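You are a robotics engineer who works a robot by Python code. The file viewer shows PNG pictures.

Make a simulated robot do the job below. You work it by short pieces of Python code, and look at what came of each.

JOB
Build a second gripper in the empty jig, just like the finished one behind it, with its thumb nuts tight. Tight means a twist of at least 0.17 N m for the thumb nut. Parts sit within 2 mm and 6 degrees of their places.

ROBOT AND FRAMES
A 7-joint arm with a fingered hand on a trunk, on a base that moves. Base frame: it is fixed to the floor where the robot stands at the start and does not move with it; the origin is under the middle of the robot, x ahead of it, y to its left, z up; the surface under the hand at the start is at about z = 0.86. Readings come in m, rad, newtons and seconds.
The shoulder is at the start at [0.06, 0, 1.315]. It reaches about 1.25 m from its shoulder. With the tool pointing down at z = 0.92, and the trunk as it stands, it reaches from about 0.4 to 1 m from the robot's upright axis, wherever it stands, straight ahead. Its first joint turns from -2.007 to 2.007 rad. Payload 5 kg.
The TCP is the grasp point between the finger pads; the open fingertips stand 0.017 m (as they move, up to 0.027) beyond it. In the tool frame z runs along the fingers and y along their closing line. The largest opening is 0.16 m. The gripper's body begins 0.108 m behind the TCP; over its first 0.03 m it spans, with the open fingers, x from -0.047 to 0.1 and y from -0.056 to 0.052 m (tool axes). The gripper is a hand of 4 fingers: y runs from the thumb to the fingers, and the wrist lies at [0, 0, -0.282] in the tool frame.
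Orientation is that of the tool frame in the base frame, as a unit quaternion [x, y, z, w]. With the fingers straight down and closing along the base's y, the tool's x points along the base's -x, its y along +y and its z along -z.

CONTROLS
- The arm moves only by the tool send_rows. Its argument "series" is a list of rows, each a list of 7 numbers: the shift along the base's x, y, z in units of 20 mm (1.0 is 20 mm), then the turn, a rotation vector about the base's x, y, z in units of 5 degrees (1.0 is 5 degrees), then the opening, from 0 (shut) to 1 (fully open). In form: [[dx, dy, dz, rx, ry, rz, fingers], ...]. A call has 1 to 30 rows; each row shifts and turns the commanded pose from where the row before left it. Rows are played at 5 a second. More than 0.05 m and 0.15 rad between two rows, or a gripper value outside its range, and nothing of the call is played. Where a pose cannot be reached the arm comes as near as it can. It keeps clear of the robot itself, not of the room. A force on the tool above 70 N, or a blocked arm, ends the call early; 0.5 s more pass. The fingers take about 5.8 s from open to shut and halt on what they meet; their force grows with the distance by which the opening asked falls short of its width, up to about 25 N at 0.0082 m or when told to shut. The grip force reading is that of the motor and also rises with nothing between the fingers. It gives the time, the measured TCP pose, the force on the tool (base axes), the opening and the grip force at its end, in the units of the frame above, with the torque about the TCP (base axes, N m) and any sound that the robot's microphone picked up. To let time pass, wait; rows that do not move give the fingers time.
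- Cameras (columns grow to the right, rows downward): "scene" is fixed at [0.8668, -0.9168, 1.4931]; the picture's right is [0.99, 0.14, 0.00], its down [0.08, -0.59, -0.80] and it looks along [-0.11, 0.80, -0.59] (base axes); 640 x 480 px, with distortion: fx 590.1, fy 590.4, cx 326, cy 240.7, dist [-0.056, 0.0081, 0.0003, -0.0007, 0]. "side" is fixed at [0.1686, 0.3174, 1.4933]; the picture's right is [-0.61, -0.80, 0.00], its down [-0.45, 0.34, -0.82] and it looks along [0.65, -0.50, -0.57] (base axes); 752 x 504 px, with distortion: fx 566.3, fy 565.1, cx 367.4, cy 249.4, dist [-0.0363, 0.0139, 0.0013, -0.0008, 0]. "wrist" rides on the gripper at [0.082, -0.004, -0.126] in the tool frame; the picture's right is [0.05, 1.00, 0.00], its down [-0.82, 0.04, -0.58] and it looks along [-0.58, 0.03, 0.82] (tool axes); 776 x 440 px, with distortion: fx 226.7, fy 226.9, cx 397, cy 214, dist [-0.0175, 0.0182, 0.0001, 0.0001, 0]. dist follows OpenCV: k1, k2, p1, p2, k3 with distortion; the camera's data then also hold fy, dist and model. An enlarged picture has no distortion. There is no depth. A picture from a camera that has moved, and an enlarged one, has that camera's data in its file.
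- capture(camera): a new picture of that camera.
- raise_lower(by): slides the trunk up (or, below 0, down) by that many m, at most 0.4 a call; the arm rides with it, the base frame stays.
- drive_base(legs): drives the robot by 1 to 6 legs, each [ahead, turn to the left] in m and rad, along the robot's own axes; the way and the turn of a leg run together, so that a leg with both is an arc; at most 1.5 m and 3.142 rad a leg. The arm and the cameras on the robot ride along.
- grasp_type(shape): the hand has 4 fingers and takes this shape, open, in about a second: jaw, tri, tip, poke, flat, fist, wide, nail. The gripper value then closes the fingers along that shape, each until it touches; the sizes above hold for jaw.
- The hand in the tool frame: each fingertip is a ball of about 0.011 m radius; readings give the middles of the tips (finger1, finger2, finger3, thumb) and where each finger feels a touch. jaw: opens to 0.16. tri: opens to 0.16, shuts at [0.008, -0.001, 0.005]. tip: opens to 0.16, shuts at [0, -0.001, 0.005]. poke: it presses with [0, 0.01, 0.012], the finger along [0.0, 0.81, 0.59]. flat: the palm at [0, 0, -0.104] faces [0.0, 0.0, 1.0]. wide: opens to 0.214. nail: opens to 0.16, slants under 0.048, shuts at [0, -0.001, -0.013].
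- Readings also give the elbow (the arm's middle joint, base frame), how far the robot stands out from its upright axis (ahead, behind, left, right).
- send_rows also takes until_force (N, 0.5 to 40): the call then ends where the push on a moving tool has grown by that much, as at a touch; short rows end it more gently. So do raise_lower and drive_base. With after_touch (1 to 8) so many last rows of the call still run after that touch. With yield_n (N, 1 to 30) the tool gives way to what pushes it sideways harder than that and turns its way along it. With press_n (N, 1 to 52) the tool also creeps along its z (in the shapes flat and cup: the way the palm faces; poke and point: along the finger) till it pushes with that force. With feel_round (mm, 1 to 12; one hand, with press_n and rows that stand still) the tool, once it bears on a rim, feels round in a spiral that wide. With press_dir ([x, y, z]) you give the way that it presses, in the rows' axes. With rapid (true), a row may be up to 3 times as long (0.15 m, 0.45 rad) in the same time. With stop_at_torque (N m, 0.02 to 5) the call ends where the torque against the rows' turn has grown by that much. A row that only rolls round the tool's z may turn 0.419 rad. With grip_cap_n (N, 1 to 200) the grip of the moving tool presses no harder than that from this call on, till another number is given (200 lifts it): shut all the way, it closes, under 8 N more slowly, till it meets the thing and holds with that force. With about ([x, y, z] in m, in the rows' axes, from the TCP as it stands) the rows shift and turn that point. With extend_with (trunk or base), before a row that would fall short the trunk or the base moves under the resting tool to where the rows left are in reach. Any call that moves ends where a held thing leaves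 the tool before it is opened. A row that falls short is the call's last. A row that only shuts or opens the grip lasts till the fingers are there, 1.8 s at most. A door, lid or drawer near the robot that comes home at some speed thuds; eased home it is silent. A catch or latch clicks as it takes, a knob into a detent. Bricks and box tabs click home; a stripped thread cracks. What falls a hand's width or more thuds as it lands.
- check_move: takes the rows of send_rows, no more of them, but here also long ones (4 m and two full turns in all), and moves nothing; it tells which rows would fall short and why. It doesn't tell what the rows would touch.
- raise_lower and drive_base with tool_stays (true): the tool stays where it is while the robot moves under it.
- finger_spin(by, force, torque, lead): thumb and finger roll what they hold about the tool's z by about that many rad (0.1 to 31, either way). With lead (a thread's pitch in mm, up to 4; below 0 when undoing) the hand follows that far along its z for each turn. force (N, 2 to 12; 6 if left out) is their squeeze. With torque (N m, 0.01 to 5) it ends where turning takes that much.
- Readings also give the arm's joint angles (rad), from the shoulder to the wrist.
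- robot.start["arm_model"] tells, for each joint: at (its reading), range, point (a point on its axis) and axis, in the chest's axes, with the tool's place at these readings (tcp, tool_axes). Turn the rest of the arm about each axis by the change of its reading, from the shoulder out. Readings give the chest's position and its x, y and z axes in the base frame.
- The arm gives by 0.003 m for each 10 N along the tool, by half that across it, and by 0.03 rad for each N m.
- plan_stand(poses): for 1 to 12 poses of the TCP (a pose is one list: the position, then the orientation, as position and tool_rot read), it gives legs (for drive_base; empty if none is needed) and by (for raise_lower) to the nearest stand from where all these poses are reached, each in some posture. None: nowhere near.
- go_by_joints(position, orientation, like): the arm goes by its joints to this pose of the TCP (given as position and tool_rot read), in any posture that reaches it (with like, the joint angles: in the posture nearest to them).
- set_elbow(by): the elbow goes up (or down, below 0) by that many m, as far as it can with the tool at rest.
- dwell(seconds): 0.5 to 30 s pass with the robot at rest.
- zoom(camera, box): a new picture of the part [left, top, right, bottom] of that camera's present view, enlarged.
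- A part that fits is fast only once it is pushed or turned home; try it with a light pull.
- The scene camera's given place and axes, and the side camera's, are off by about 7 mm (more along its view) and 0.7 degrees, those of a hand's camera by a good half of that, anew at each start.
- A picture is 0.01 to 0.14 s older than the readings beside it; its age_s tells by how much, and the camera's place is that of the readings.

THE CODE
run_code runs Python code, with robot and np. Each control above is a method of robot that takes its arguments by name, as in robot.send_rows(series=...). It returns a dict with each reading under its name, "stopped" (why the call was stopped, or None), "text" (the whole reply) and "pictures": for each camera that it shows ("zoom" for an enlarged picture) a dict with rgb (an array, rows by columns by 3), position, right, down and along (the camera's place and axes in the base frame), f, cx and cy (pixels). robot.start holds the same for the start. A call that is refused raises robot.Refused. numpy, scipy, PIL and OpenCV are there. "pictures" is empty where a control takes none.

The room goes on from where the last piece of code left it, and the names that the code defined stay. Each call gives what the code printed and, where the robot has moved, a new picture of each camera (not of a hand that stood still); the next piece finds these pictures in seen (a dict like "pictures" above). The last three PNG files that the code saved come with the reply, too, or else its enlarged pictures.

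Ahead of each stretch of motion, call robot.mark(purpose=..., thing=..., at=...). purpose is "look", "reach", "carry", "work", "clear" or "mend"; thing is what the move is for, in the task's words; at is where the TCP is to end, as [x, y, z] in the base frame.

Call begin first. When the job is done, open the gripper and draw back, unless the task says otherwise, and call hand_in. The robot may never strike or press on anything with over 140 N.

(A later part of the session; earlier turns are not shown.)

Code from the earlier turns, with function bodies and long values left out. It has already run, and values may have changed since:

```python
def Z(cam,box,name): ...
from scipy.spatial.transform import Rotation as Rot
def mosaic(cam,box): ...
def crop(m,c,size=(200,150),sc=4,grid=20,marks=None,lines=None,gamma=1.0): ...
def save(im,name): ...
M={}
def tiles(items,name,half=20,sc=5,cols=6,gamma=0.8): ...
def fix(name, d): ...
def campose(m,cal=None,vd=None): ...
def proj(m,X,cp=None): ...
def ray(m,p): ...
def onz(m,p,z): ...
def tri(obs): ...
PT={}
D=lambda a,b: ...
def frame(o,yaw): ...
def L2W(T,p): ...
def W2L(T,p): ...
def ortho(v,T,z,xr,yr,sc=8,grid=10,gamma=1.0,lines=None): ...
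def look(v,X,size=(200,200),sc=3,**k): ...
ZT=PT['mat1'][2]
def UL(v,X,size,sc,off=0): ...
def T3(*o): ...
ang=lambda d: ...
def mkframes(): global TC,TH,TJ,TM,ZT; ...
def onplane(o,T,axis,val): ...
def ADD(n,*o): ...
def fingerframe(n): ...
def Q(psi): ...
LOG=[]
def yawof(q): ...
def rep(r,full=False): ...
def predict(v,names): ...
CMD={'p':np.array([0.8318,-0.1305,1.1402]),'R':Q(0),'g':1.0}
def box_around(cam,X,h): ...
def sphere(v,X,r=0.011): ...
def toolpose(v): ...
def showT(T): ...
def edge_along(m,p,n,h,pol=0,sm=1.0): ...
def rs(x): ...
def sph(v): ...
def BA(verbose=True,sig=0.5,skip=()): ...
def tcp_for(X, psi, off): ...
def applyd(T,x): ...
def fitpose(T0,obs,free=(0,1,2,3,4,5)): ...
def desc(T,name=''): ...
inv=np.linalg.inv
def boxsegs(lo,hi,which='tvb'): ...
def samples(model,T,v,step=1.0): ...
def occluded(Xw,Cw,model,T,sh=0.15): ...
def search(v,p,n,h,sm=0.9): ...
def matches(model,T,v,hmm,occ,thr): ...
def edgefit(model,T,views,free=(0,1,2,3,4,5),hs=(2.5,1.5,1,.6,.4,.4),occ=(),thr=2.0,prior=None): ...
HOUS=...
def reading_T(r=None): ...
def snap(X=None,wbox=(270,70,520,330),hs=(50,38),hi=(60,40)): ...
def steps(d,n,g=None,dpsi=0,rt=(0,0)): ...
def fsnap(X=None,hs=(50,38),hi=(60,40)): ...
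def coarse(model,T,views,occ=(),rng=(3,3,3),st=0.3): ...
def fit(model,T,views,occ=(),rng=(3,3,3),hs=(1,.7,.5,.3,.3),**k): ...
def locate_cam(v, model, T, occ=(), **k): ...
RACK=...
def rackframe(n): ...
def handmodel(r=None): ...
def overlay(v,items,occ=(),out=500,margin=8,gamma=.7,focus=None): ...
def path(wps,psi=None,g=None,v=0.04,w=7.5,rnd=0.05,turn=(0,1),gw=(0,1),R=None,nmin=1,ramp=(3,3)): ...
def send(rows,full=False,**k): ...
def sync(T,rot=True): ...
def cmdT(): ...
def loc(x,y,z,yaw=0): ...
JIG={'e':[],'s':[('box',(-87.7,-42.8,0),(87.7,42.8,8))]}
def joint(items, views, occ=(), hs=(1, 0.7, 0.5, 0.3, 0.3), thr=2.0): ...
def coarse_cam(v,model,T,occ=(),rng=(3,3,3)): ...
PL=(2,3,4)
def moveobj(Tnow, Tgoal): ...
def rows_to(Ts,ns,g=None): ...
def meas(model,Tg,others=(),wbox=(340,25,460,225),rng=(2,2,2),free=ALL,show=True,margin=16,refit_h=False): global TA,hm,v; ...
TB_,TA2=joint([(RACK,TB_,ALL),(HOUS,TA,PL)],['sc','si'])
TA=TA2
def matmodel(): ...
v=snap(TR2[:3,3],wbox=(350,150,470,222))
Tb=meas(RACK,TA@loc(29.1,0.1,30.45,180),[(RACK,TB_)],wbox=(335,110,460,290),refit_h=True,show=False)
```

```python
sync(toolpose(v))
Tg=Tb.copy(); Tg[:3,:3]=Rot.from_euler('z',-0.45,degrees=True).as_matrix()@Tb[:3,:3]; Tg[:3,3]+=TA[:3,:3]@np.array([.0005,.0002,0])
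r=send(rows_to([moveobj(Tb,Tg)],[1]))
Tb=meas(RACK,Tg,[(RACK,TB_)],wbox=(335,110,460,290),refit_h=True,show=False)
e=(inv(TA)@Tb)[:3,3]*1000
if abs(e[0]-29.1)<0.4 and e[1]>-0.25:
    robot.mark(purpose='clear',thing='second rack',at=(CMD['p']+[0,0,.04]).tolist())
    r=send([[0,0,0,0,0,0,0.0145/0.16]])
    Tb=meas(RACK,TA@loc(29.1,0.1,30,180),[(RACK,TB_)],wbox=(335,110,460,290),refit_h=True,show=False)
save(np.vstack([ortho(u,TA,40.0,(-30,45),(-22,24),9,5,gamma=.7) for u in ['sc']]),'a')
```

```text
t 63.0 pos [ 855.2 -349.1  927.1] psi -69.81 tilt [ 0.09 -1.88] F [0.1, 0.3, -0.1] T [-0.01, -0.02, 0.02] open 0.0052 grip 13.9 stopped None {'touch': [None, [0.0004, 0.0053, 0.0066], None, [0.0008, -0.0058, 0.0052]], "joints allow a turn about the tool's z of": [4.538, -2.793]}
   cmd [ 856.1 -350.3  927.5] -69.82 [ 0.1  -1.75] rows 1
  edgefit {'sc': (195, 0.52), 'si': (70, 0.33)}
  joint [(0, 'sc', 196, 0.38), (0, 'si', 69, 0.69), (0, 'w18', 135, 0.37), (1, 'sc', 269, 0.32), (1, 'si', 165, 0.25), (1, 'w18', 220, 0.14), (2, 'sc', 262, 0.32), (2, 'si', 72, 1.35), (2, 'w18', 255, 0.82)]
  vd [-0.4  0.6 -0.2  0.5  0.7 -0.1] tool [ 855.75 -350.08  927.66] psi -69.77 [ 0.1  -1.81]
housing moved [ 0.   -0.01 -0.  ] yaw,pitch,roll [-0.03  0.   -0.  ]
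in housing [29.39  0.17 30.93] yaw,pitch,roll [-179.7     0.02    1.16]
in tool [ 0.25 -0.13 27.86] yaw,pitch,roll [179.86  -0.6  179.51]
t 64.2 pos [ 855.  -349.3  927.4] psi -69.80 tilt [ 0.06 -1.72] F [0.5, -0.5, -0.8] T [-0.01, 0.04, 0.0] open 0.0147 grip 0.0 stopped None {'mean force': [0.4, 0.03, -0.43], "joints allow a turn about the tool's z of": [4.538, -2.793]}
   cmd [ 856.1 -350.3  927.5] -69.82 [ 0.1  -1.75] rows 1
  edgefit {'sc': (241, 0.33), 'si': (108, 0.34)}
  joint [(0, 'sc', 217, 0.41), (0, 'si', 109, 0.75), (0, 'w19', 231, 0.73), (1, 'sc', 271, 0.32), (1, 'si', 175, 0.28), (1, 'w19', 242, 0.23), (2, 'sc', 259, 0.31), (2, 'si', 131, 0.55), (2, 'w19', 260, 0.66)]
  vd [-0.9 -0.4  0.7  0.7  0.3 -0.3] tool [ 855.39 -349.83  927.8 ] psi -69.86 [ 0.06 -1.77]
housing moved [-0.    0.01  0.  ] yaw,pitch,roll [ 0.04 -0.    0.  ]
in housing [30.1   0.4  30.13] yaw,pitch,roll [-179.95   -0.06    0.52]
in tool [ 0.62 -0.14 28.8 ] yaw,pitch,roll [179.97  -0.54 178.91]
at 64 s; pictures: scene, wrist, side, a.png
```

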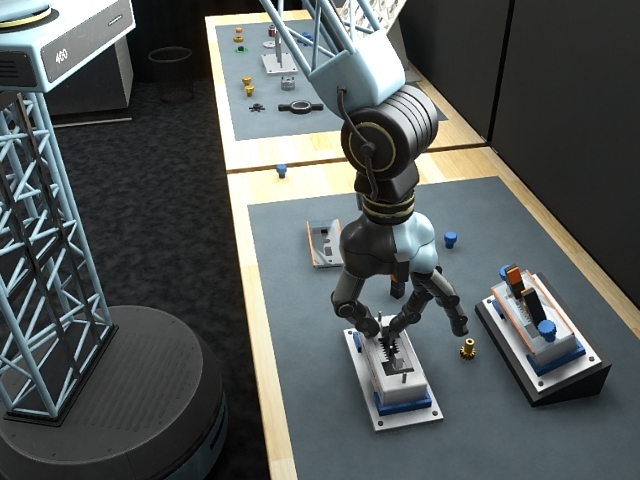

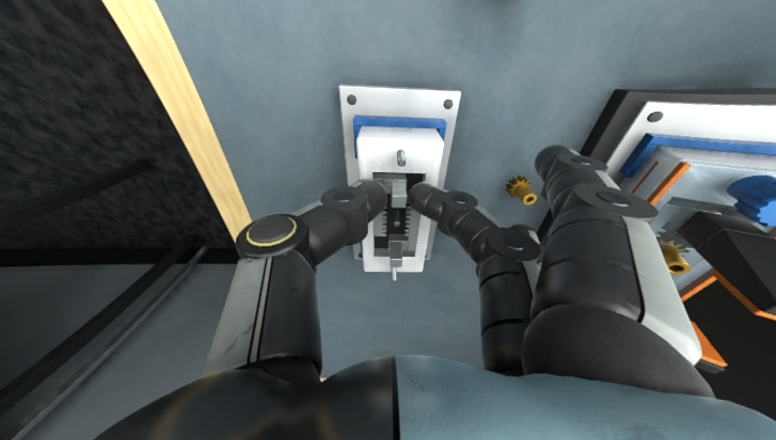

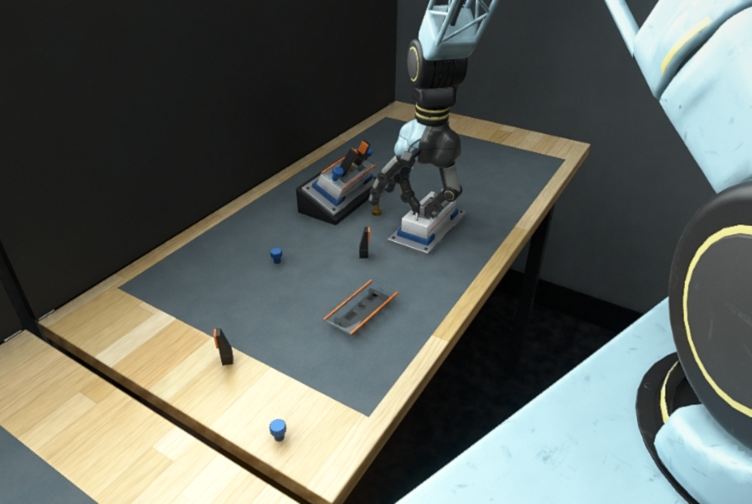

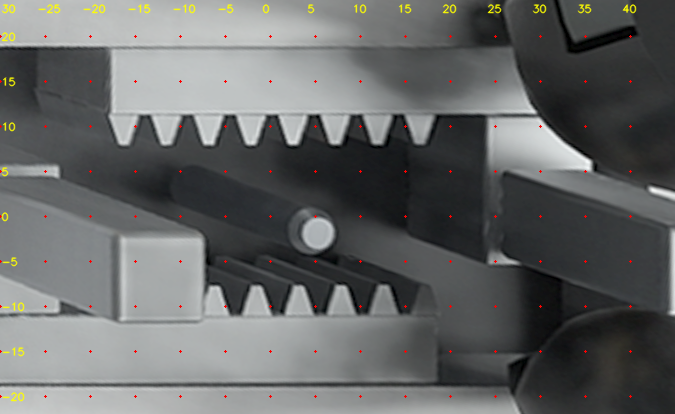

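```python
TA_=Tb
m=mosaic('wrist',[455,150,584,222]); m['vd']=M[v]['vd']; M['wp']=m
TP=frame(np.r_[PT['pin_top'][:2],ZT],0)
save(np.hstack([ortho(u,TP,9.85,(-12,12),(-12,12),20,2,gamma=.7) for u in ['sc0','wp']]+[ortho('wp',TP,28,(-8,8),(-12,12),20,2,gamma=.7)]),'a')
save(ortho('w12',TA,39.9,(-10,10),(-13,-5),40,1,gamma=.7),'b')
```

```text
at 64 s; pictures: a.png, b.png
```

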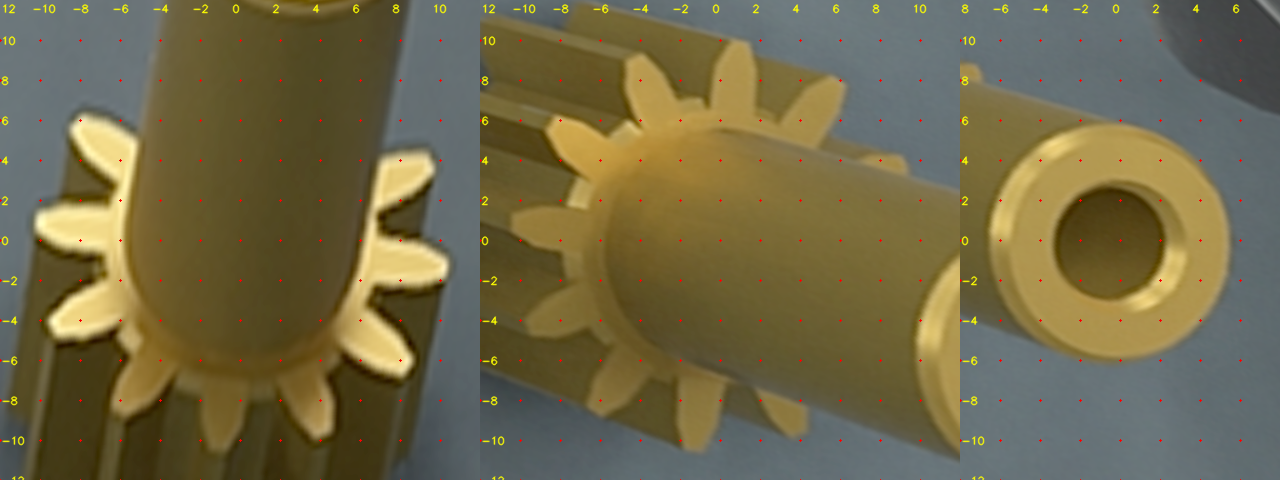

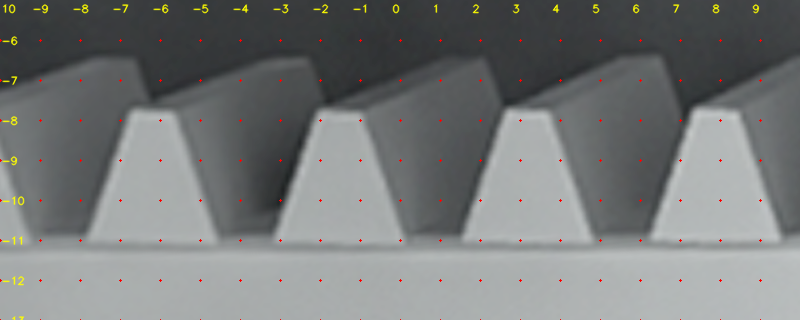

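```python
def still(n,g=None): return steps([0,0,0],n,g)
def tiny(): save(np.zeros((4,4,3),np.uint8),'a')
sync(toolpose(v))
d=TA[:3,:3]@np.array([-.00105,-.0001,-.0002])
robot.mark(purpose='mend',thing='second rack',at=(CMD['p']+d).tolist())
r=send([[0,0,0,0,0,0,0]]+steps(d,1,0)+still(2,0),grip_cap_n=8)
Tb=meas(RACK,TA@loc(29.1,0.3,30,180),[(RACK,TB_)],wbox=(335,110,460,290),refit_h=True,show=False)
e=(inv(TA)@Tb)[:3,3]*1000
if abs(e[0]-29.05)<0.25 and e[1]>-0.1:
    robot.mark(purpose='clear',thing='second rack',at=(CMD['p']+[0,0,.04]).tolist())
    r=send([[0,0,0,0,0,0,0.0145/0.16]])
    Tb=meas(RACK,TA@loc(29.1,0.1,30,180),[(RACK,TB_)],wbox=(335,110,460,290),refit_h=True,show=False)
save(np.vstack([ortho(u,TA,40.0,(-30,45),(-22,24),9,5,gamma=.7) for u in ['sc']]),'a')
```

```text
t 66.1 pos [ 855.1 -349.9  927.4] psi -69.81 tilt [ 0.09 -1.88] F [1.4, 0.3, 0.3] T [-0.04, -0.02, 0.01] open 0.0063 grip 7.6 stopped None {'mean force': [0.62, 0.9, -0.06], 'touch': [None, [-0.0005, 0.0048, 0.006], None, [0.0007, -0.0043, 0.0041]], "joints allow a turn about the tool's z of": [4.538, -2.793]}
   cmd [ 855.8 -350.8  927.6] -69.86 [ 0.06 -1.77] rows 4
  edgefit {'sc': (143, 0.25), 'si': (58, 0.11)}
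  joint [(0, 'sc', 174, 0.46), (0, 'si', 61, 0.36), (0, 'w20', 132, 0.46), (1, 'sc', 269, 0.37), (1, 'si', 170, 0.28), (1, 'w20', 240, 0.22), (2, 'sc', 264, 0.33), (2, 'si', 76, 0.97), (2, 'w20', 250, 0.75)]
  vd [-0.  -0.4  0.5 -1.8 -1.5 -0.6] tool [ 856.14 -350.45  927.14] psi -69.86 [-0.   -1.78]
housing moved [0.   0.03 0.  ] yaw,pitch,roll [ 0.01 -0.    0.  ]
in housing [29.3   0.44 30.12] yaw,pitch,roll [179.92   0.27  -0.31]
in tool [ 0.68 -0.68 28.12] yaw,pitch,roll [-179.9    -0.93  178.1 ]
t 67.6 pos [ 854.9 -350.2  927.6] psi -69.80 tilt [ 0.06 -1.72] F [0.4, 0.0, 1.0] T [0.02, 0.0, 0.02] open 0.0164 grip 0.1 stopped None {'mean force': [0.5, 0.3, 0.53], 'touch': [None, None, None, [0.0078, -0.0231, 0.0192]], "joints allow a turn about the tool's z of": [4.538, -2.793]}
   cmd [ 855.8 -350.8  927.6] -69.86 [ 0.06 -1.77] rows 1
  edgefit {'sc': (227, 0.35), 'si': (121, 0.61)}
  joint [(0, 'sc', 230, 0.45), (0, 'si', 120, 0.8), (0, 'w21', 236, 0.54), (1, 'sc', 270, 0.33), (1, 'si', 188, 0.23), (1, 'w21', 258, 0.19), (2, 'sc', 258, 0.35), (2, 'si', 140, 0.72), (2, 'w21', 265, 0.69)]
  vd [-0.2 -0.5  0.3 -1.8 -1.5 -0.6] tool [ 855.97 -350.76  927.31] psi -69.86 [-0.03 -1.74]
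housing moved [ 0.02 -0.03 -0.  ] yaw,pitch,roll [ 0.01 -0.    0.  ]
in housing [29.12  0.44 30.03] yaw,pitch,roll [-179.98   -0.09    0.36]
in tool [ 0.77 -0.37 28.4 ] yaw,pitch,roll [179.97  -0.58 178.82]
at 68 s; pictures: scene, wrist, side, a.png
```

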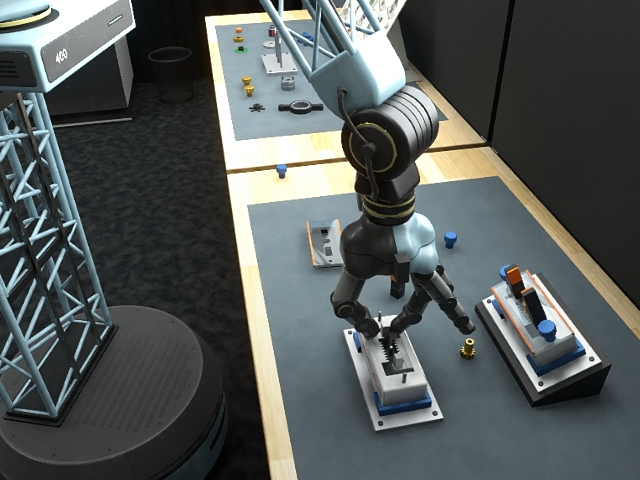

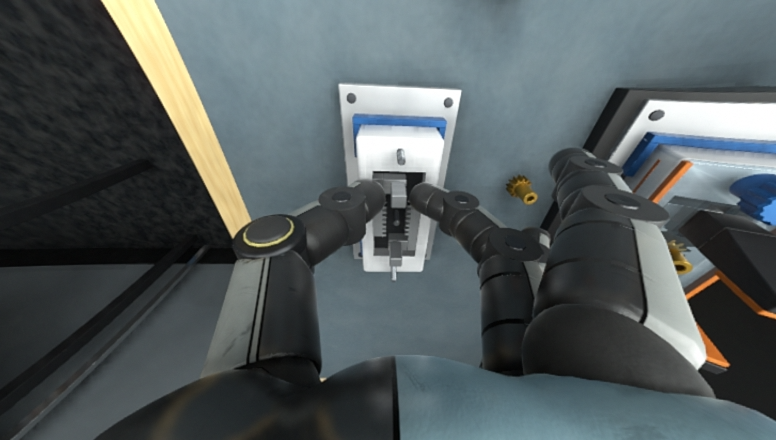

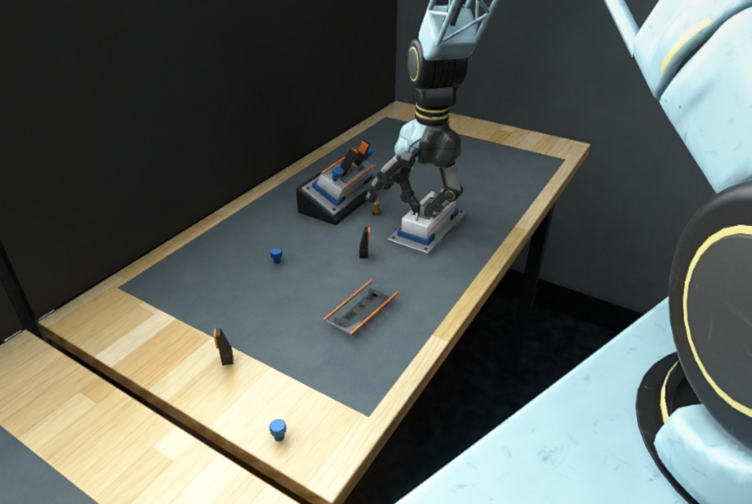

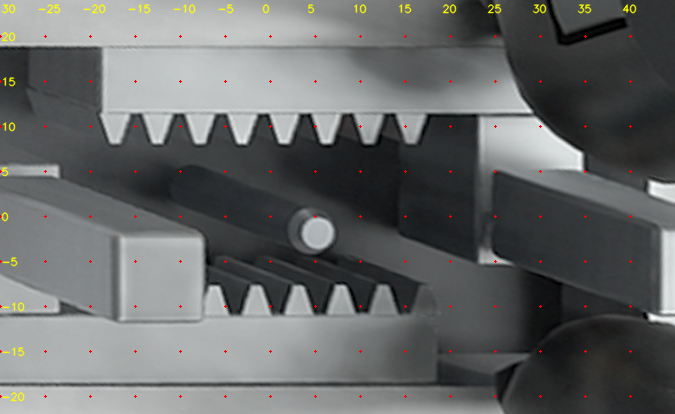

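```python
TA_=Tb
def fingerframe(n):
    a,b,c,d_=[PT[n+k] for k in 'abcd']
    y=(d_-a)+(c-b); yaw=ang(y)-90
    T=frame(np.r_[((a+d_)/2)[:2],ZT],yaw); T[:3,3]=L2W(T,[-8.25,0,0]); return T
h=8.3
FING={'e':boxsegs((-h,-h,0),(h,h,19.5),'vb')+boxsegs((2.1,-h,0),(h,h,61.4),'t')+[('seg',(-h,s*h,20.5),(2.1,s*h,61.4)) for s in(1,-1)]+[('seg',(h,s*h,20.5),(h,s*h,61.4)) for s in(1,-1)],
 's':[('box',(-h,-h,0),(h,h,20)),('box',(h-1,-8,30),(11.3,8,60))]+[('box',(-h+10.4*(z-20)/41.4,-h,0),(h,h,z)) for z in np.linspace(24,61.4,10)]}
TF1=edgefit(FING,fingerframe('f1'),['sc0','si0','w0','w1','w7'],free=PL,hs=(.5,.3)); TF2=edgefit(FING,fingerframe('f2'),['sc0','si0','w1','w2'],free=PL,hs=(.5,.3))
desc(TF1,'F1');desc(TF2,'F2'); desc(inv(TJ)@TF1)
def rz(a,p): c,s=np.cos(np.radians(a)),np.sin(np.radians(a)); return (c*p[0]-s*p[1],s*p[0]+c*p[1],p[2])
e=[('circ',(0,0,28),3.35),('circ',(0,0,27.5),5.85),('cyl',(0,0),5.85,11,27)]
for k in range(12):
    for s in(1,-1): e+=[('seg',rz(30*k,(9.0,s*1.0,9.85)),rz(30*k,(10.4,s*.38,9.85))),('seg',rz(30*k,(7.3,s*1.1,9.85)),rz(30*k,(8.8,s*1.05,9.85)))]
PIN={'e':e,'s':[('cyl',(0,0),5.85,0,27.5),('cyl',(0,0),7,0,9.85)]}
TP=edgefit(PIN,frame(np.r_[PT['pin_top'][:2],ZT],-5.9),['sc0','si0','w0','w1','w4'],free=PL,hs=(.5,.3)); desc(TP,'P'); desc(inv(TJ)@TP)
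NUT={'e':[('circ',(0,0,25.9),9.3),('cyl',(0,0),10.2,15,24.5),('cyl',(0,0),6.5,.5,13),('circ',(0,0,0),6.5)],'s':[('cyl',(0,0),10.2,14,25.2),('cyl',(0,0),6.5,0,14)]}
TN1=frame(np.r_[PT['nut1'][:2],ZT],0);TN2=frame(np.r_[PT['nut2'][:2],ZT],0)
MODEL={'s':[('box',(-97,-50,-30),(97,50,0)),('box',(-88,-43,0),(88,43,10)),('box',(-71,-35,0),(71,35,20)),('box',(-64,-29,0),(64,29,53.5)),('cyl',(56,0),10.5,50,80),('cyl',(-56,0),10.5,50,80),('box',(18,-8.3,50),(38.5,8.3,115.5)),('box',(-38.5,-8.3,50),(-18,8.3,115.5))]}
COVS={'s':[('box',(-64,-29,0),(64,29,19))]}
def sdf(model,T,X):
    P=W2L(T,X); o=np.full(len(P),1e9)
    for s in model['s']:
        if s[0]=='box': q=np.maximum(np.array(s[1])-P,P-np.array(s[2]))
        else: q=np.c_[np.linalg.norm(P[:,:2]-s[1],axis=1)-s[2],np.maximum(s[3]-P[:,2],P[:,2]-s[4])]
        o=np.minimum(o,np.linalg.norm(np.maximum(q,0),axis=1)+np.minimum(q.max(1),0))
    return o
def handpts(op=20,spare=True):
    P=[];L=[]
    def cap(a,b,r,l):
        for t in np.linspace(0,1,8): P.append(np.r_[np.array(a)*(1-t)+np.array(b)*t,r]);L.append(l)
    o=op/2
    for x in ([0] if spare else [-30,0,30]):
        cap((x,o+10.5,6),(x,o+31,-9),11,'finger');cap((x,o+31,-9),(x,o+48,-42),13,'finger');cap((x,o+48,-42),(x,30,-108),13,'finger')
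    cap((0,-o-12.5,5),(0,-o-33,-10),13,'thumb');cap((0,-o-33,-10),(0,-o-52,-42),16,'thumb');cap((0,-o-52,-42),(0,-32,-104),16,'thumb')
    if spare:
        for x in(-30,30): cap((x,30,-108),(x,124,-15),13,'spare');cap((x,30,-108),(x,95,5),13,'spare')
    for x in np.linspace(-50,50,9):
        for y in np.linspace(-57,57,9): P.append([x,y,-108,0]);L.append('body');P.append([x,y,-125,0]);L.append('body')
    cap((50,0,-130),(88,0,-130),20,'cam')
    return np.array(P),L
def obstacles(): return {'model':(MODEL,TM),'jig':(JIG,TJ),'housing':(HOUS,TA),'rackA':(RACK,TA_),'rackB':(RACK,TB_),'pin':(PIN,TP),'f1':(FING,TF1),'f2':(FING,TF2),'n1':(NUT,TN1),'n2':(NUT,TN2),'cover':(COVS,TC),'table':({'s':[('box',(-900,-900,-50),(900,900,0))]},TJ),'wall':({'s':[('box',(-900,-900,0),(900,-418,900))]},TJ)}
def clearance(rows,op=20,spare=True,extra=None):
    P,L=handpts(op,spare)
    if extra is not None: P=np.vstack([P,extra]);L=L+['held']*len(extra)
    T=cmdT(); best={}
    for i,a in enumerate(rows):
        for _ in range(3):
            T=applyd(T,np.r_[np.radians(np.array(a[3:6])*5),np.array(a[:3])*.02]/3); X=L2W(T,P[:,:3])
            for n,(m,U) in obstacles().items():
                d=sdf(m,U,X)-P[:,3]; j=d.argmin()
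                if n not in best or d[j]<best[n][0]: best[n]=(round(float(d[j]),1),i,L[j])
    print({n:b for n,b in best.items() if b[0]<30},'rows',len(rows))
sync(toolpose(v))
Rp=Q(17)*Rot.from_euler('y',-12,degrees=True); print('tool z',Rp.apply([0,0,1]))
tgt=L2W(TP,[0,0,23.5])-Rp.apply([0,-.00015,.005])
p=CMD['p']
rows=path([[p[0],p[1],ZT+.125],[tgt[0],tgt[1],ZT+.125],tgt+[0,0,.026]],R=Rp,g=0.024/0.16,v=0.025,w=8,gw=(0.2,0.45),rnd=0.045,turn=(0.10,.62),ramp=(2,3))+still(1,0.15)
clearance(rows); tiny()
```

```text
edgefit {'sc0': (217, 1.03), 'si0': (272, 0.25), 'w0': (242, 0.76), 'w1': (239, 0.42), 'w7': (189, 1.16)}
  edgefit {'sc0': (254, 0.35), 'si0': (258, 0.65), 'w1': (257, 0.35), 'w2': (186, 0.75)}
F1 [ 869.47 -212.92  860.63] yaw,pitch,roll [-127.63    0.      0.  ]
F2 [778.76 115.99 860.63] yaw,pitch,roll [63.25  0.    0.  ]
 [153.88 -59.01   0.  ] yaw,pitch,roll [122.16   0.     0.  ]
  edgefit {'sc0': (126, 0.36), 'si0': (124, 0.36), 'w0': (125, 0.35), 'w1': (122, 0.4), 'w4': (121, 0.56)}
P [ 974.64 -327.41  860.63] yaw,pitch,roll [-6.58  0.    0.  ]
 [  10.1  -118.15    0.  ] yaw,pitch,roll [-116.79    0.      0.  ]
tool z [ 0.1988  0.0608 -0.9781]
{'model': (10.4, 6, 'spare'), 'housing': (0.9, 0, 'thumb'), 'rackA': (2.1, 0, 'thumb'), 'rackB': (6.7, 0, 'finger'), 'pin': (14.5, 27, 'thumb'), 'f1': (18.4, 27, 'spare')} rows 29
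at 68 s; pictures: none, as the robot has not moved
```

```python
rows=path([[p[0]-.004,p[1],ZT+.125],[tgt[0],tgt[1],ZT+.125],tgt+[0,0,.026]],R=Rp,g=0.024/0.16,v=0.025,w=8,gw=(0.2,0.45),rnd=0.045,turn=(0.06,.70),ramp=(2,3))+still(1,0.15)
clearance(rows)
robot.mark(purpose='reach',thing='pinion',at=tgt.tolist())
r=send(rows)
v=snap(L2W(TJ,[0,-45,30]),wbox=(180,0,560,240),hs=(95,62),hi=(70,42)); hm=[handmodel()]
coarse_cam(v,PIN,TP,hm); joint([(PIN,TP,()),(JIG,TM,())],[v],hm); Tt=toolpose(v); print(W2L(Tt,L2W(TP,[0,0,23.5+26])))
save(overlay(v,[(PIN,TP)],hm,out=400,margin=6),'a')
```

```text
{'model': (13.6, 5, 'spare'), 'housing': (1.3, 0, 'thumb'), 'rackA': (2.4, 0, 'thumb'), 'rackB': (7.0, 0, 'finger'), 'pin': (14.5, 23, 'thumb'), 'f1': (18.4, 22, 'spare')} rows 24
t 72.9 pos [ 973.8 -328.1  914.9] psi 16.87 tilt [  3.58 -11.65] F [-0.3, -0.1, -0.1] T [0.04, 0.01, -0.01] open 0.0217 grip 0.1 stopped None {"joints allow a turn about the tool's z of": [5.934, -1.222]}
   cmd [ 973.6 -327.6  915. ] 17.0 [  3.51 -11.48] rows 24
  joint [(0, 'w22', 124, 0.5), (1, 'w22', 24, 0.58)]
  vd [ 0.3 -0.  -0.1  0.1  0.4  1. ] tool [ 974.5  -327.45  913.67] psi 16.91 [  3.77 -11.51]
[ 0.6027 -0.0256  3.4908]
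at 73 s; pictures: scene, wrist, side, a.png
```

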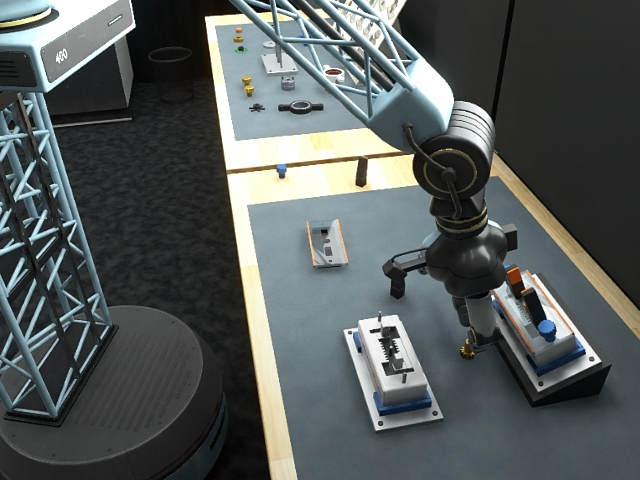

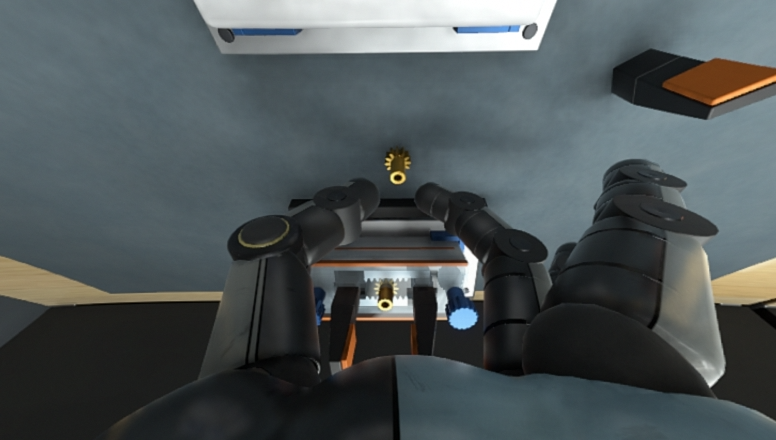

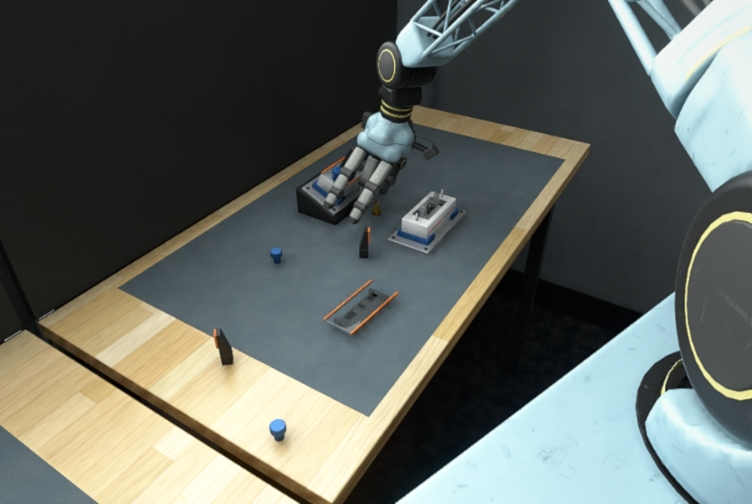

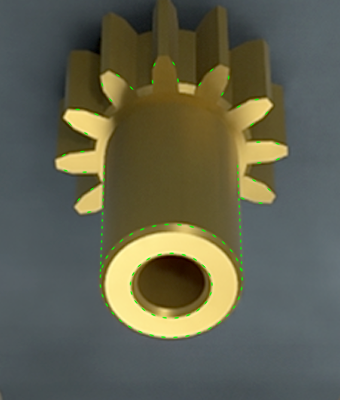

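```python
TA_,TB_,TA2=joint([(RACK,TA@loc(29.1,.4,30,180),PL),(RACK,TA@loc(-29.05,-.2,30,0),PL),(HOUS,TA,PL)],['sc','si']); desc(inv(TA)@TA2,'h moved'); TA=TA2; desc(inv(TA)@TA_,'rackA'); desc(inv(TA)@TB_,'rackB')
Z('wrist',[320,260,480,350],'a')
sync(Tt)
r=send(path([tgt+[0,0,.012],tgt],R=Rp,g=0.020/0.16,v=0.008,gw=(0.3,1),ramp=(2,3))+still(1,.02/.16))
r=send([[0,0,0,0,0,0,0]],grip_cap_n=10); print(r['fingertips'])
```

```text
joint [(0, 'sc', 266, 0.32), (0, 'si', 228, 0.41), (1, 'sc', 265, 0.38), (1, 'si', 229, 0.7), (2, 'sc', 322, 0.45), (2, 'si', 322, 0.21)]
h moved [ 0.05  0.01 -0.  ] yaw,pitch,roll [-0.05  0.   -0.  ]
rackA [29.12  0.47 30.  ] yaw,pitch,roll [-179.51    0.     -0.  ]
rackB [-29.07  -0.24  30.  ] yaw,pitch,roll [ 0.27 -0.    0.  ]
t 74.3 pos [ 972.1 -328.1  890.7] psi 17.02 tilt [  3.22 -11.47] F [-0.3, 0.4, -0.2] T [0.01, -0.01, 0.0] open 0.0194 grip 0.1 stopped None {"joints allow a turn about the tool's z of": [5.934, -1.222]}
   cmd [ 973.6 -327.6  889. ] 17.0 [  3.51 -11.48] rows 6
t 75.6 pos [ 971.9 -328.2  890.7] psi 17.02 tilt [  3.22 -11.47] F [-0.1, 0.2, 0.6] T [-0.01, 0.0, 0.03] open 0.0069 grip 9.6 stopped None {'mean force': [0.11, -0.01, 0.25], 'touch': [None, [0.0001, 0.0043, 0.0065], None, [0.0004, -0.0058, 0.0048]], "joints allow a turn about the tool's z of": [5.934, -1.222]}
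   cmd [ 973.6 -327.6  889. ] 17.0 [  3.51 -11.48] rows 1
[[0.0296, 0.1149, -0.0071], [-0.0002, 0.0129, 0.0062], [-0.0292, 0.1143, -0.0074], [-0.0001, -0.0164, 0.0039]]
at 76 s; pictures: scene, wrist, side, a.png
```

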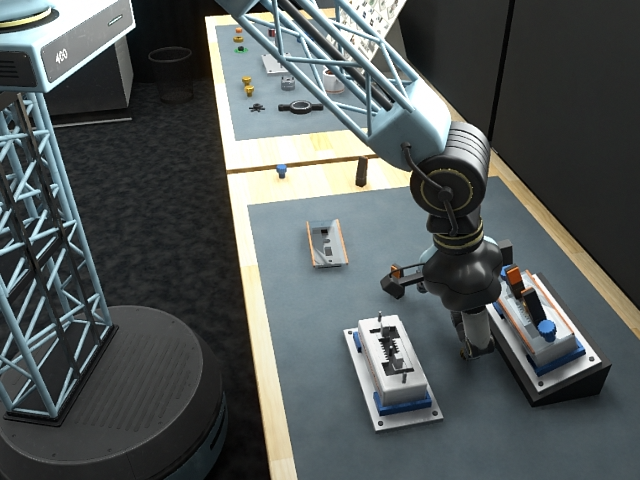

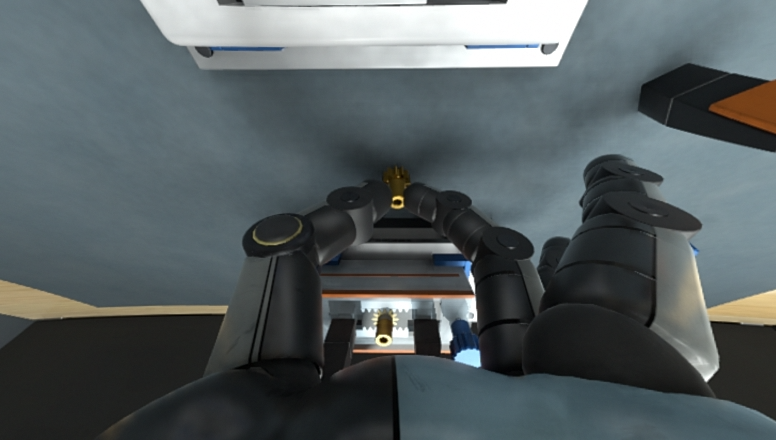

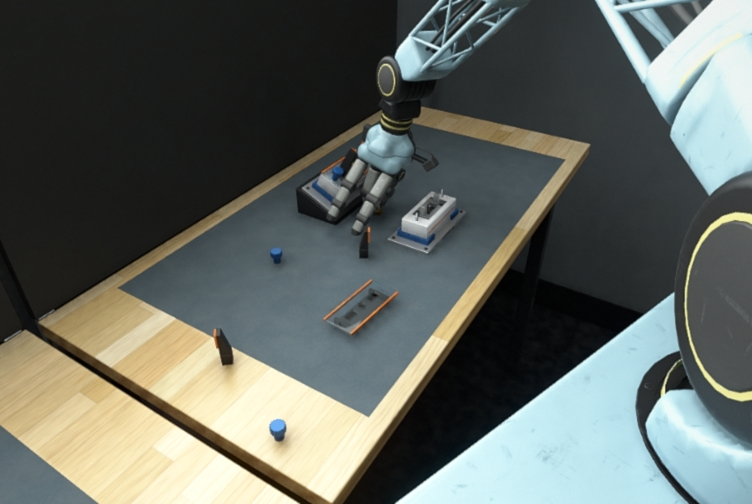

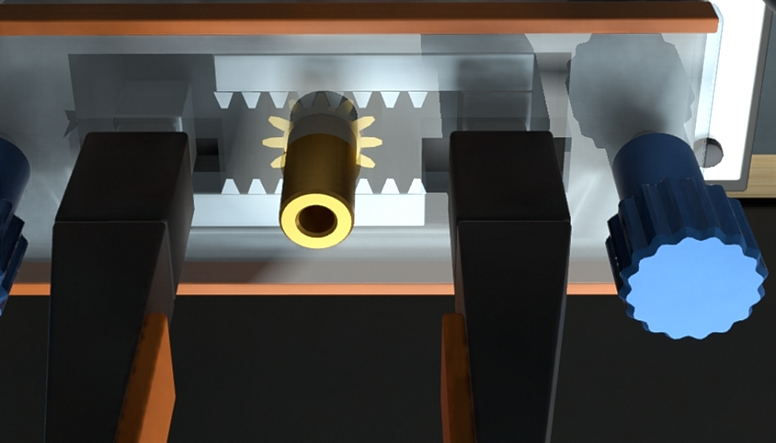

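```python
v=snap(TP[:3,3]+[0,0,.02],wbox=(335,150,464,222)); hm=[handmodel()]
Tp=fit(PIN,TP,[v],hm,hs=(1.5,1,.7,.5,.3,.2)); G=inv(toolpose(v))@Tp; desc(G,'in tool'); desc(Tp,'world'); print(L2W(G,[0,0,28])*1000)
save(overlay(v,[(PIN,Tp)],hm,out=400,margin=8,gamma=.55),'a')
```

```text
edgefit {'w23': (57, 0.36)}
in tool [ 4.84 -1.36 27.61] yaw,pitch,roll [-156.53  -10.12  173.16]
world [ 974.58 -328.83  863.04] yaw,pitch,roll [-6.16 -0.96 -2.24]
[-0.9635 -0.2495  0.2389]
at 76 s; pictures: a.png
```

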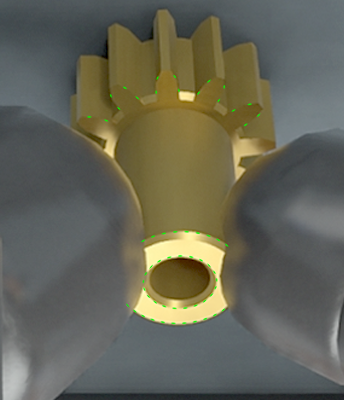

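```python
for k in range(12):
    for s in(1,-1): PIN['e']+=[('seg',rz(30*k,(10.4,s*.38,0)),rz(30*k,(10.4,s*.38,9.85))),('seg',rz(30*k,(9.0,s*1.0,0)),rz(30*k,(10.4,s*.38,0)))]
    PIN['s']+=[('cyl',rz(30*k,(r_,0,0))[:2],w_,0,9.85) for r_,w_ in [(7.3,1.15),(8.2,1.15),(9,1.05),(9.6,.8),(10,.5)]]
Tp=edgefit(PIN,Tp,[v],occ=hm,hs=(.5,.3,.2)); G=inv(toolpose(v))@Tp; desc(G,'in tool')
CMD['p']=np.array([.9733,-.3276,.8897])
PH=4.75+150   # pinion yaw in housing frame
Tt=TA@loc(0,0,50,PH)@inv(G); showT(Tt); p=Tt[:3,3]
rows=path([[CMD['p'][0]-.005,CMD['p'][1]-.002,ZT+.122],[p[0],p[1],ZT+.122],p],R=Rot.from_matrix(Tt[:3,:3]),v=0.025,w=7.5,rnd=0.045,turn=(0.3,0.95),ramp=(2,3))+still(1)
clearance(rows,op=10,extra=np.array([[5,0,22,11]]))
robot.mark(purpose='carry',thing='pinion',at=L2W(TA,[0,0,60]).tolist())
assert abs(yawof(Rot.from_matrix(Tt[:3,:3]).as_quat())[0]+72)<4
r=send(rows)
RR=[(RACK,TA_),(RACK,TB_)]
Tp=meas(PIN,TA@loc(0,0,50,PH),RR,wbox=(335,70,460,260),rng=(3,3,3),margin=10)
```

```text
edgefit {'w23': (159, 0.45)}
in tool [ 3.91 -1.41 29.63] yaw,pitch,roll [-155.96  -10.82  172.43]
tool [ 865.77 -374.68  948.65] psi -72.12 [-11.42  -6.51]
{'model': (-4.0, 17, 'spare'), 'housing': (1.3, 25, 'held'), 'rackA': (8.6, 25, 'held'), 'rackB': (7.5, 24, 'held'), 'pin': (-15.1, 0, 'held'), 'f1': (14.7, 0, 'spare'), 'table': (-3.0, 0, 'held')} rows 26
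t 80.9 pos [ 865.  -376.1  949.8] psi -71.85 tilt [-11.72  -6.39] F [-1.5, -0.4, -0.7] T [0.0, -0.01, 0.01] open 0.0062 grip 10.1 stopped None {'touch': [None, [-0.0003, 0.0052, 0.0057], None, [0.0, -0.0062, 0.0042]], "joints allow a turn about the tool's z of": [4.538, -2.967]}
   cmd [ 865.8 -374.7  948.6] -72.12 [-11.42  -6.51] rows 26
  edgefit {'sc': (188, 0.44), 'si': (177, 0.44)}
  joint [(0, 'sc', 186, 0.44), (0, 'si', 182, 0.58), (0, 'w24', 185, 0.65), (1, 'sc', 231, 0.36), (1, 'si', 222, 0.17), (1, 'w24', 228, 0.27), (2, 'sc', 117, 0.23), (2, 'si', 229, 0.49), (2, 'w24', 249, 0.67), (3, 'sc', 244, 0.41), (3, 'si', 89, 0.75), (3, 'w24', 133, 0.75)]
  vd [-0.7 -1.3  0.1  0.7  0.1  0.1] tool [ 864.45 -375.3   949.31] psi -72.00 [-11.7   -6.28]
in housing [ 0.03  1.98 50.91] yaw,pitch,roll [154.95  -1.23  -0.95]
in tool [ 4.09 -1.78 29.33] yaw,pitch,roll [-156.22   -9.92  171.75]
at 81 s; pictures: scene, wrist, side, a.png
```

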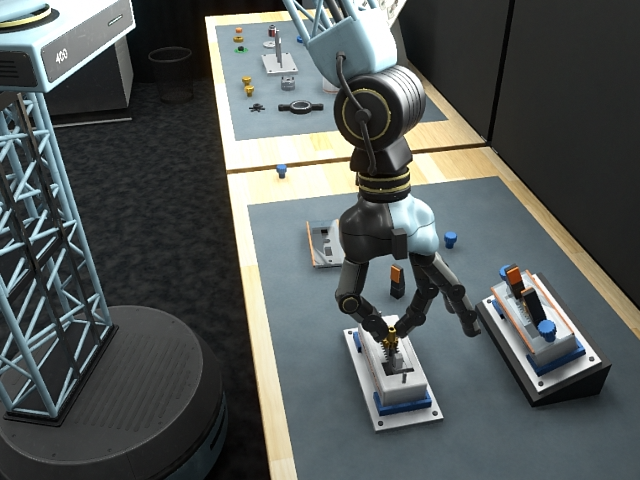

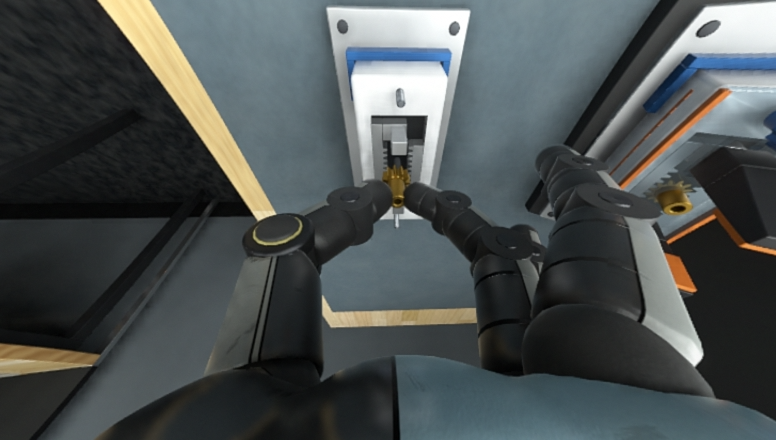

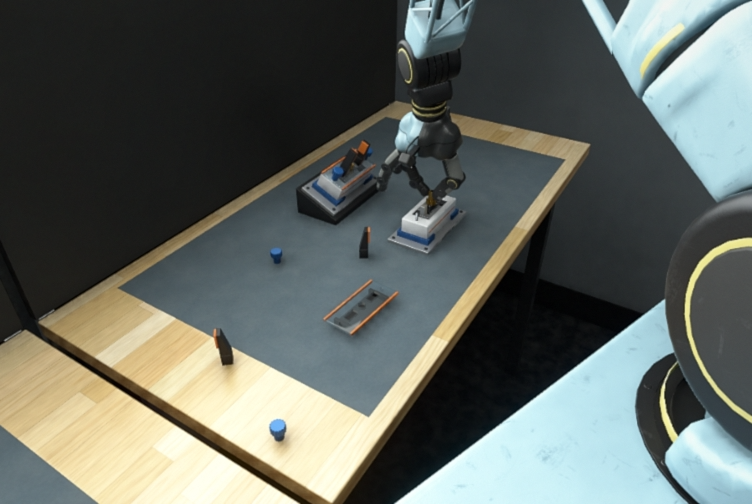

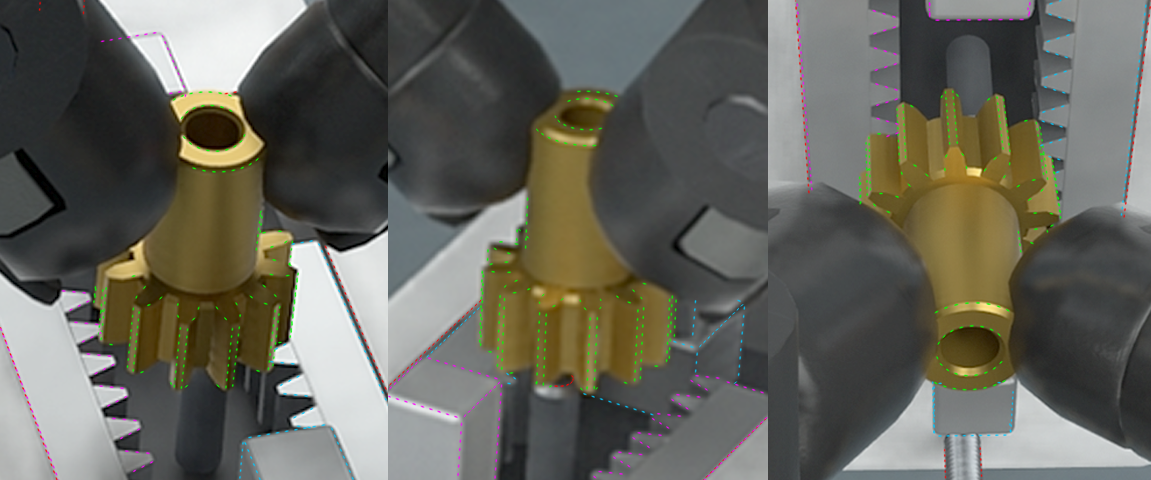

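```python
M['si2']=mosaic('side',[280,130,400,225])
a=look('si1',L2W(TM,[0,0,75]),(400,330),1,grid=0);b=look('si2',L2W(TM,[0,0,75]),(400,330),1,grid=0)
sync(toolpose(v))
r=send(rows_to([moveobj(Tp,TA@loc(0,0,47.2,PH))],[2])+still(2))
Tp=meas(PIN,TA@loc(0,0,47.2,PH),RR,wbox=(335,70,460,260),show=False)
save(np.hstack([a,b]),'a')
```

```text
t 81.9 pos [ 866.1 -374.5  946.4] psi -72.32 tilt [-10.59  -7.48] F [0.1, 0.3, 0.1] T [0.03, 0.01, -0.03] open 0.0056 grip 10.2 stopped None {'mean force': [-0.18, -0.19, -0.32], 'touch': [None, [-0.0008, 0.005, 0.0059], None, [-0.0002, -0.0063, 0.0045]], "joints allow a turn about the tool's z of": [4.538, -3.142]}
   cmd [ 865.8 -375.2  945.6] -72.49 [-10.6   -7.27] rows 4
  edgefit {'sc': (190, 0.42), 'si': (170, 0.43)}
  joint [(0, 'sc', 190, 0.48), (0, 'si', 170, 0.44), (0, 'w25', 169, 0.58), (1, 'sc', 236, 0.36), (1, 'si', 202, 0.16), (1, 'w25', 215, 0.25), (2, 'sc', 119, 0.27), (2, 'si', 230, 0.45), (2, 'w25', 241, 0.78), (3, 'sc', 234, 0.39), (3, 'si', 66, 0.69), (3, 'w25', 127, 0.91)]
  vd [-1.  -0.7 -0.1 -0.  -0.1  0.3] tool [ 866.37 -375.17  945.95] psi -72.37 [-10.56  -7.52]
in housing [ 0.07 -0.68 47.65] yaw,pitch,roll [154.7    0.25   0.44]
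in tool [ 4.31 -1.77 29.14] yaw,pitch,roll [-155.97  -10.09  171.93]
at 82 s; pictures: scene, wrist, side, a.png
```

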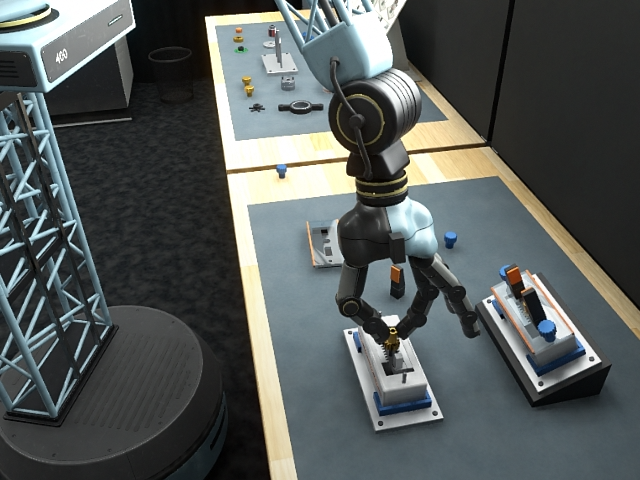

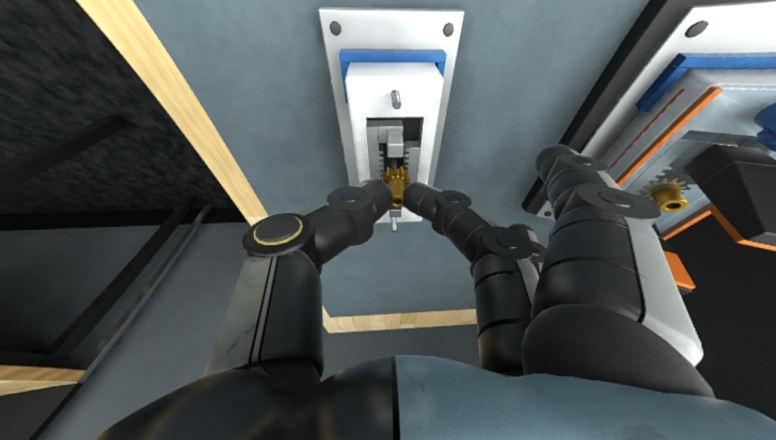

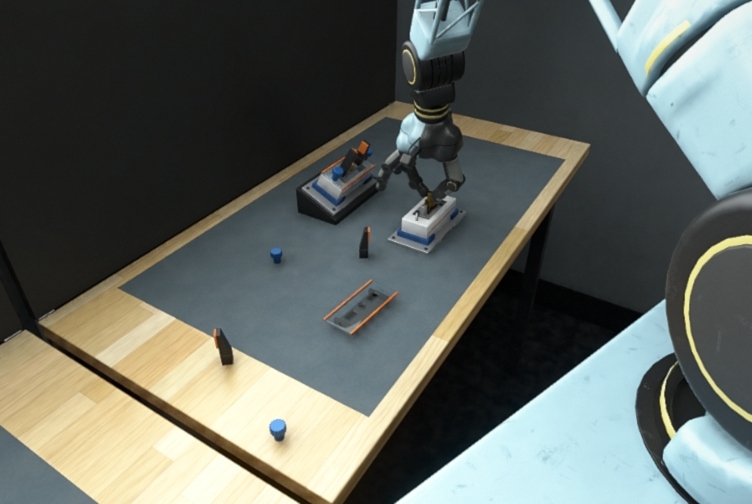

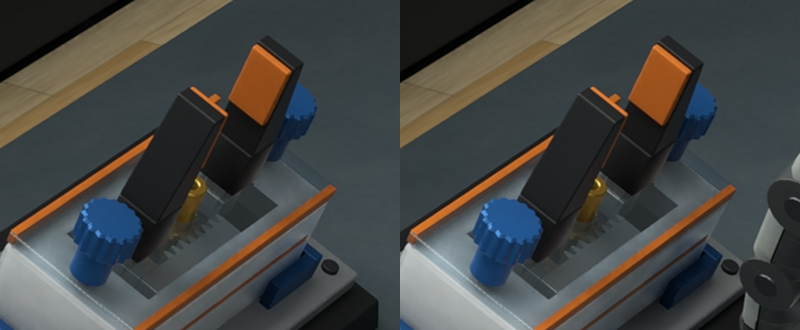

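```python
sync(toolpose(v))
def shiftobj(T,d): U=T.copy();U[:3,3]+=TA[:3,:3]@np.array(d)/1000;return U
r=send(rows_to([moveobj(Tp,shiftobj(Tp,[-.05,.5,-1])),moveobj(Tp,shiftobj(Tp,[-.05,.5,-6.4]))],[1,3])+still(1),until_force=3)
Tp=meas(PIN,TA@loc(0,0,41.2,PH),RR,wbox=(335,70,460,260),margin=10)
```

```text
t 83.2 pos [ 864.4 -374.4  940.1] psi -72.32 tilt [-10.59  -7.48] F [-0.9, -0.1, 0.2] T [-0.02, 0.03, 0.0] open 0.0056 grip 9.8 stopped None {'touch': [None, [0.0006, 0.0047, 0.0057], None, [-0.0007, -0.0059, 0.0052]], "joints allow a turn about the tool's z of": [4.538, -3.142]}
   cmd [ 865.9 -375.4  939.6] -72.37 [-10.56  -7.52] rows 5
  edgefit {'sc': (192, 0.4), 'si': (143, 0.47)}
  joint [(0, 'sc', 193, 0.47), (0, 'si', 143, 0.46), (0, 'w26', 156, 0.61), (1, 'sc', 231, 0.38), (1, 'si', 198, 0.16), (1, 'w26', 217, 0.27), (2, 'sc', 125, 0.61), (2, 'si', 217, 0.53), (2, 'w26', 227, 0.85), (3, 'sc', 221, 0.45), (3, 'si', 58, 1.57), (3, 'w26', 149, 1.0)]
  vd [-0.8 -1.2  0.1  0.2 -0.6 -0.2] tool [ 865.86 -374.83  939.74] psi -72.35 [-10.56  -7.54]
in housing [ 0.15 -0.36 41.32] yaw,pitch,roll [154.9   -0.41   0.71]
in tool [ 3.93 -1.73 29.36] yaw,pitch,roll [-156.25   -9.47  172.22]
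at 83 s; pictures: scene, wrist, side, a.png
```

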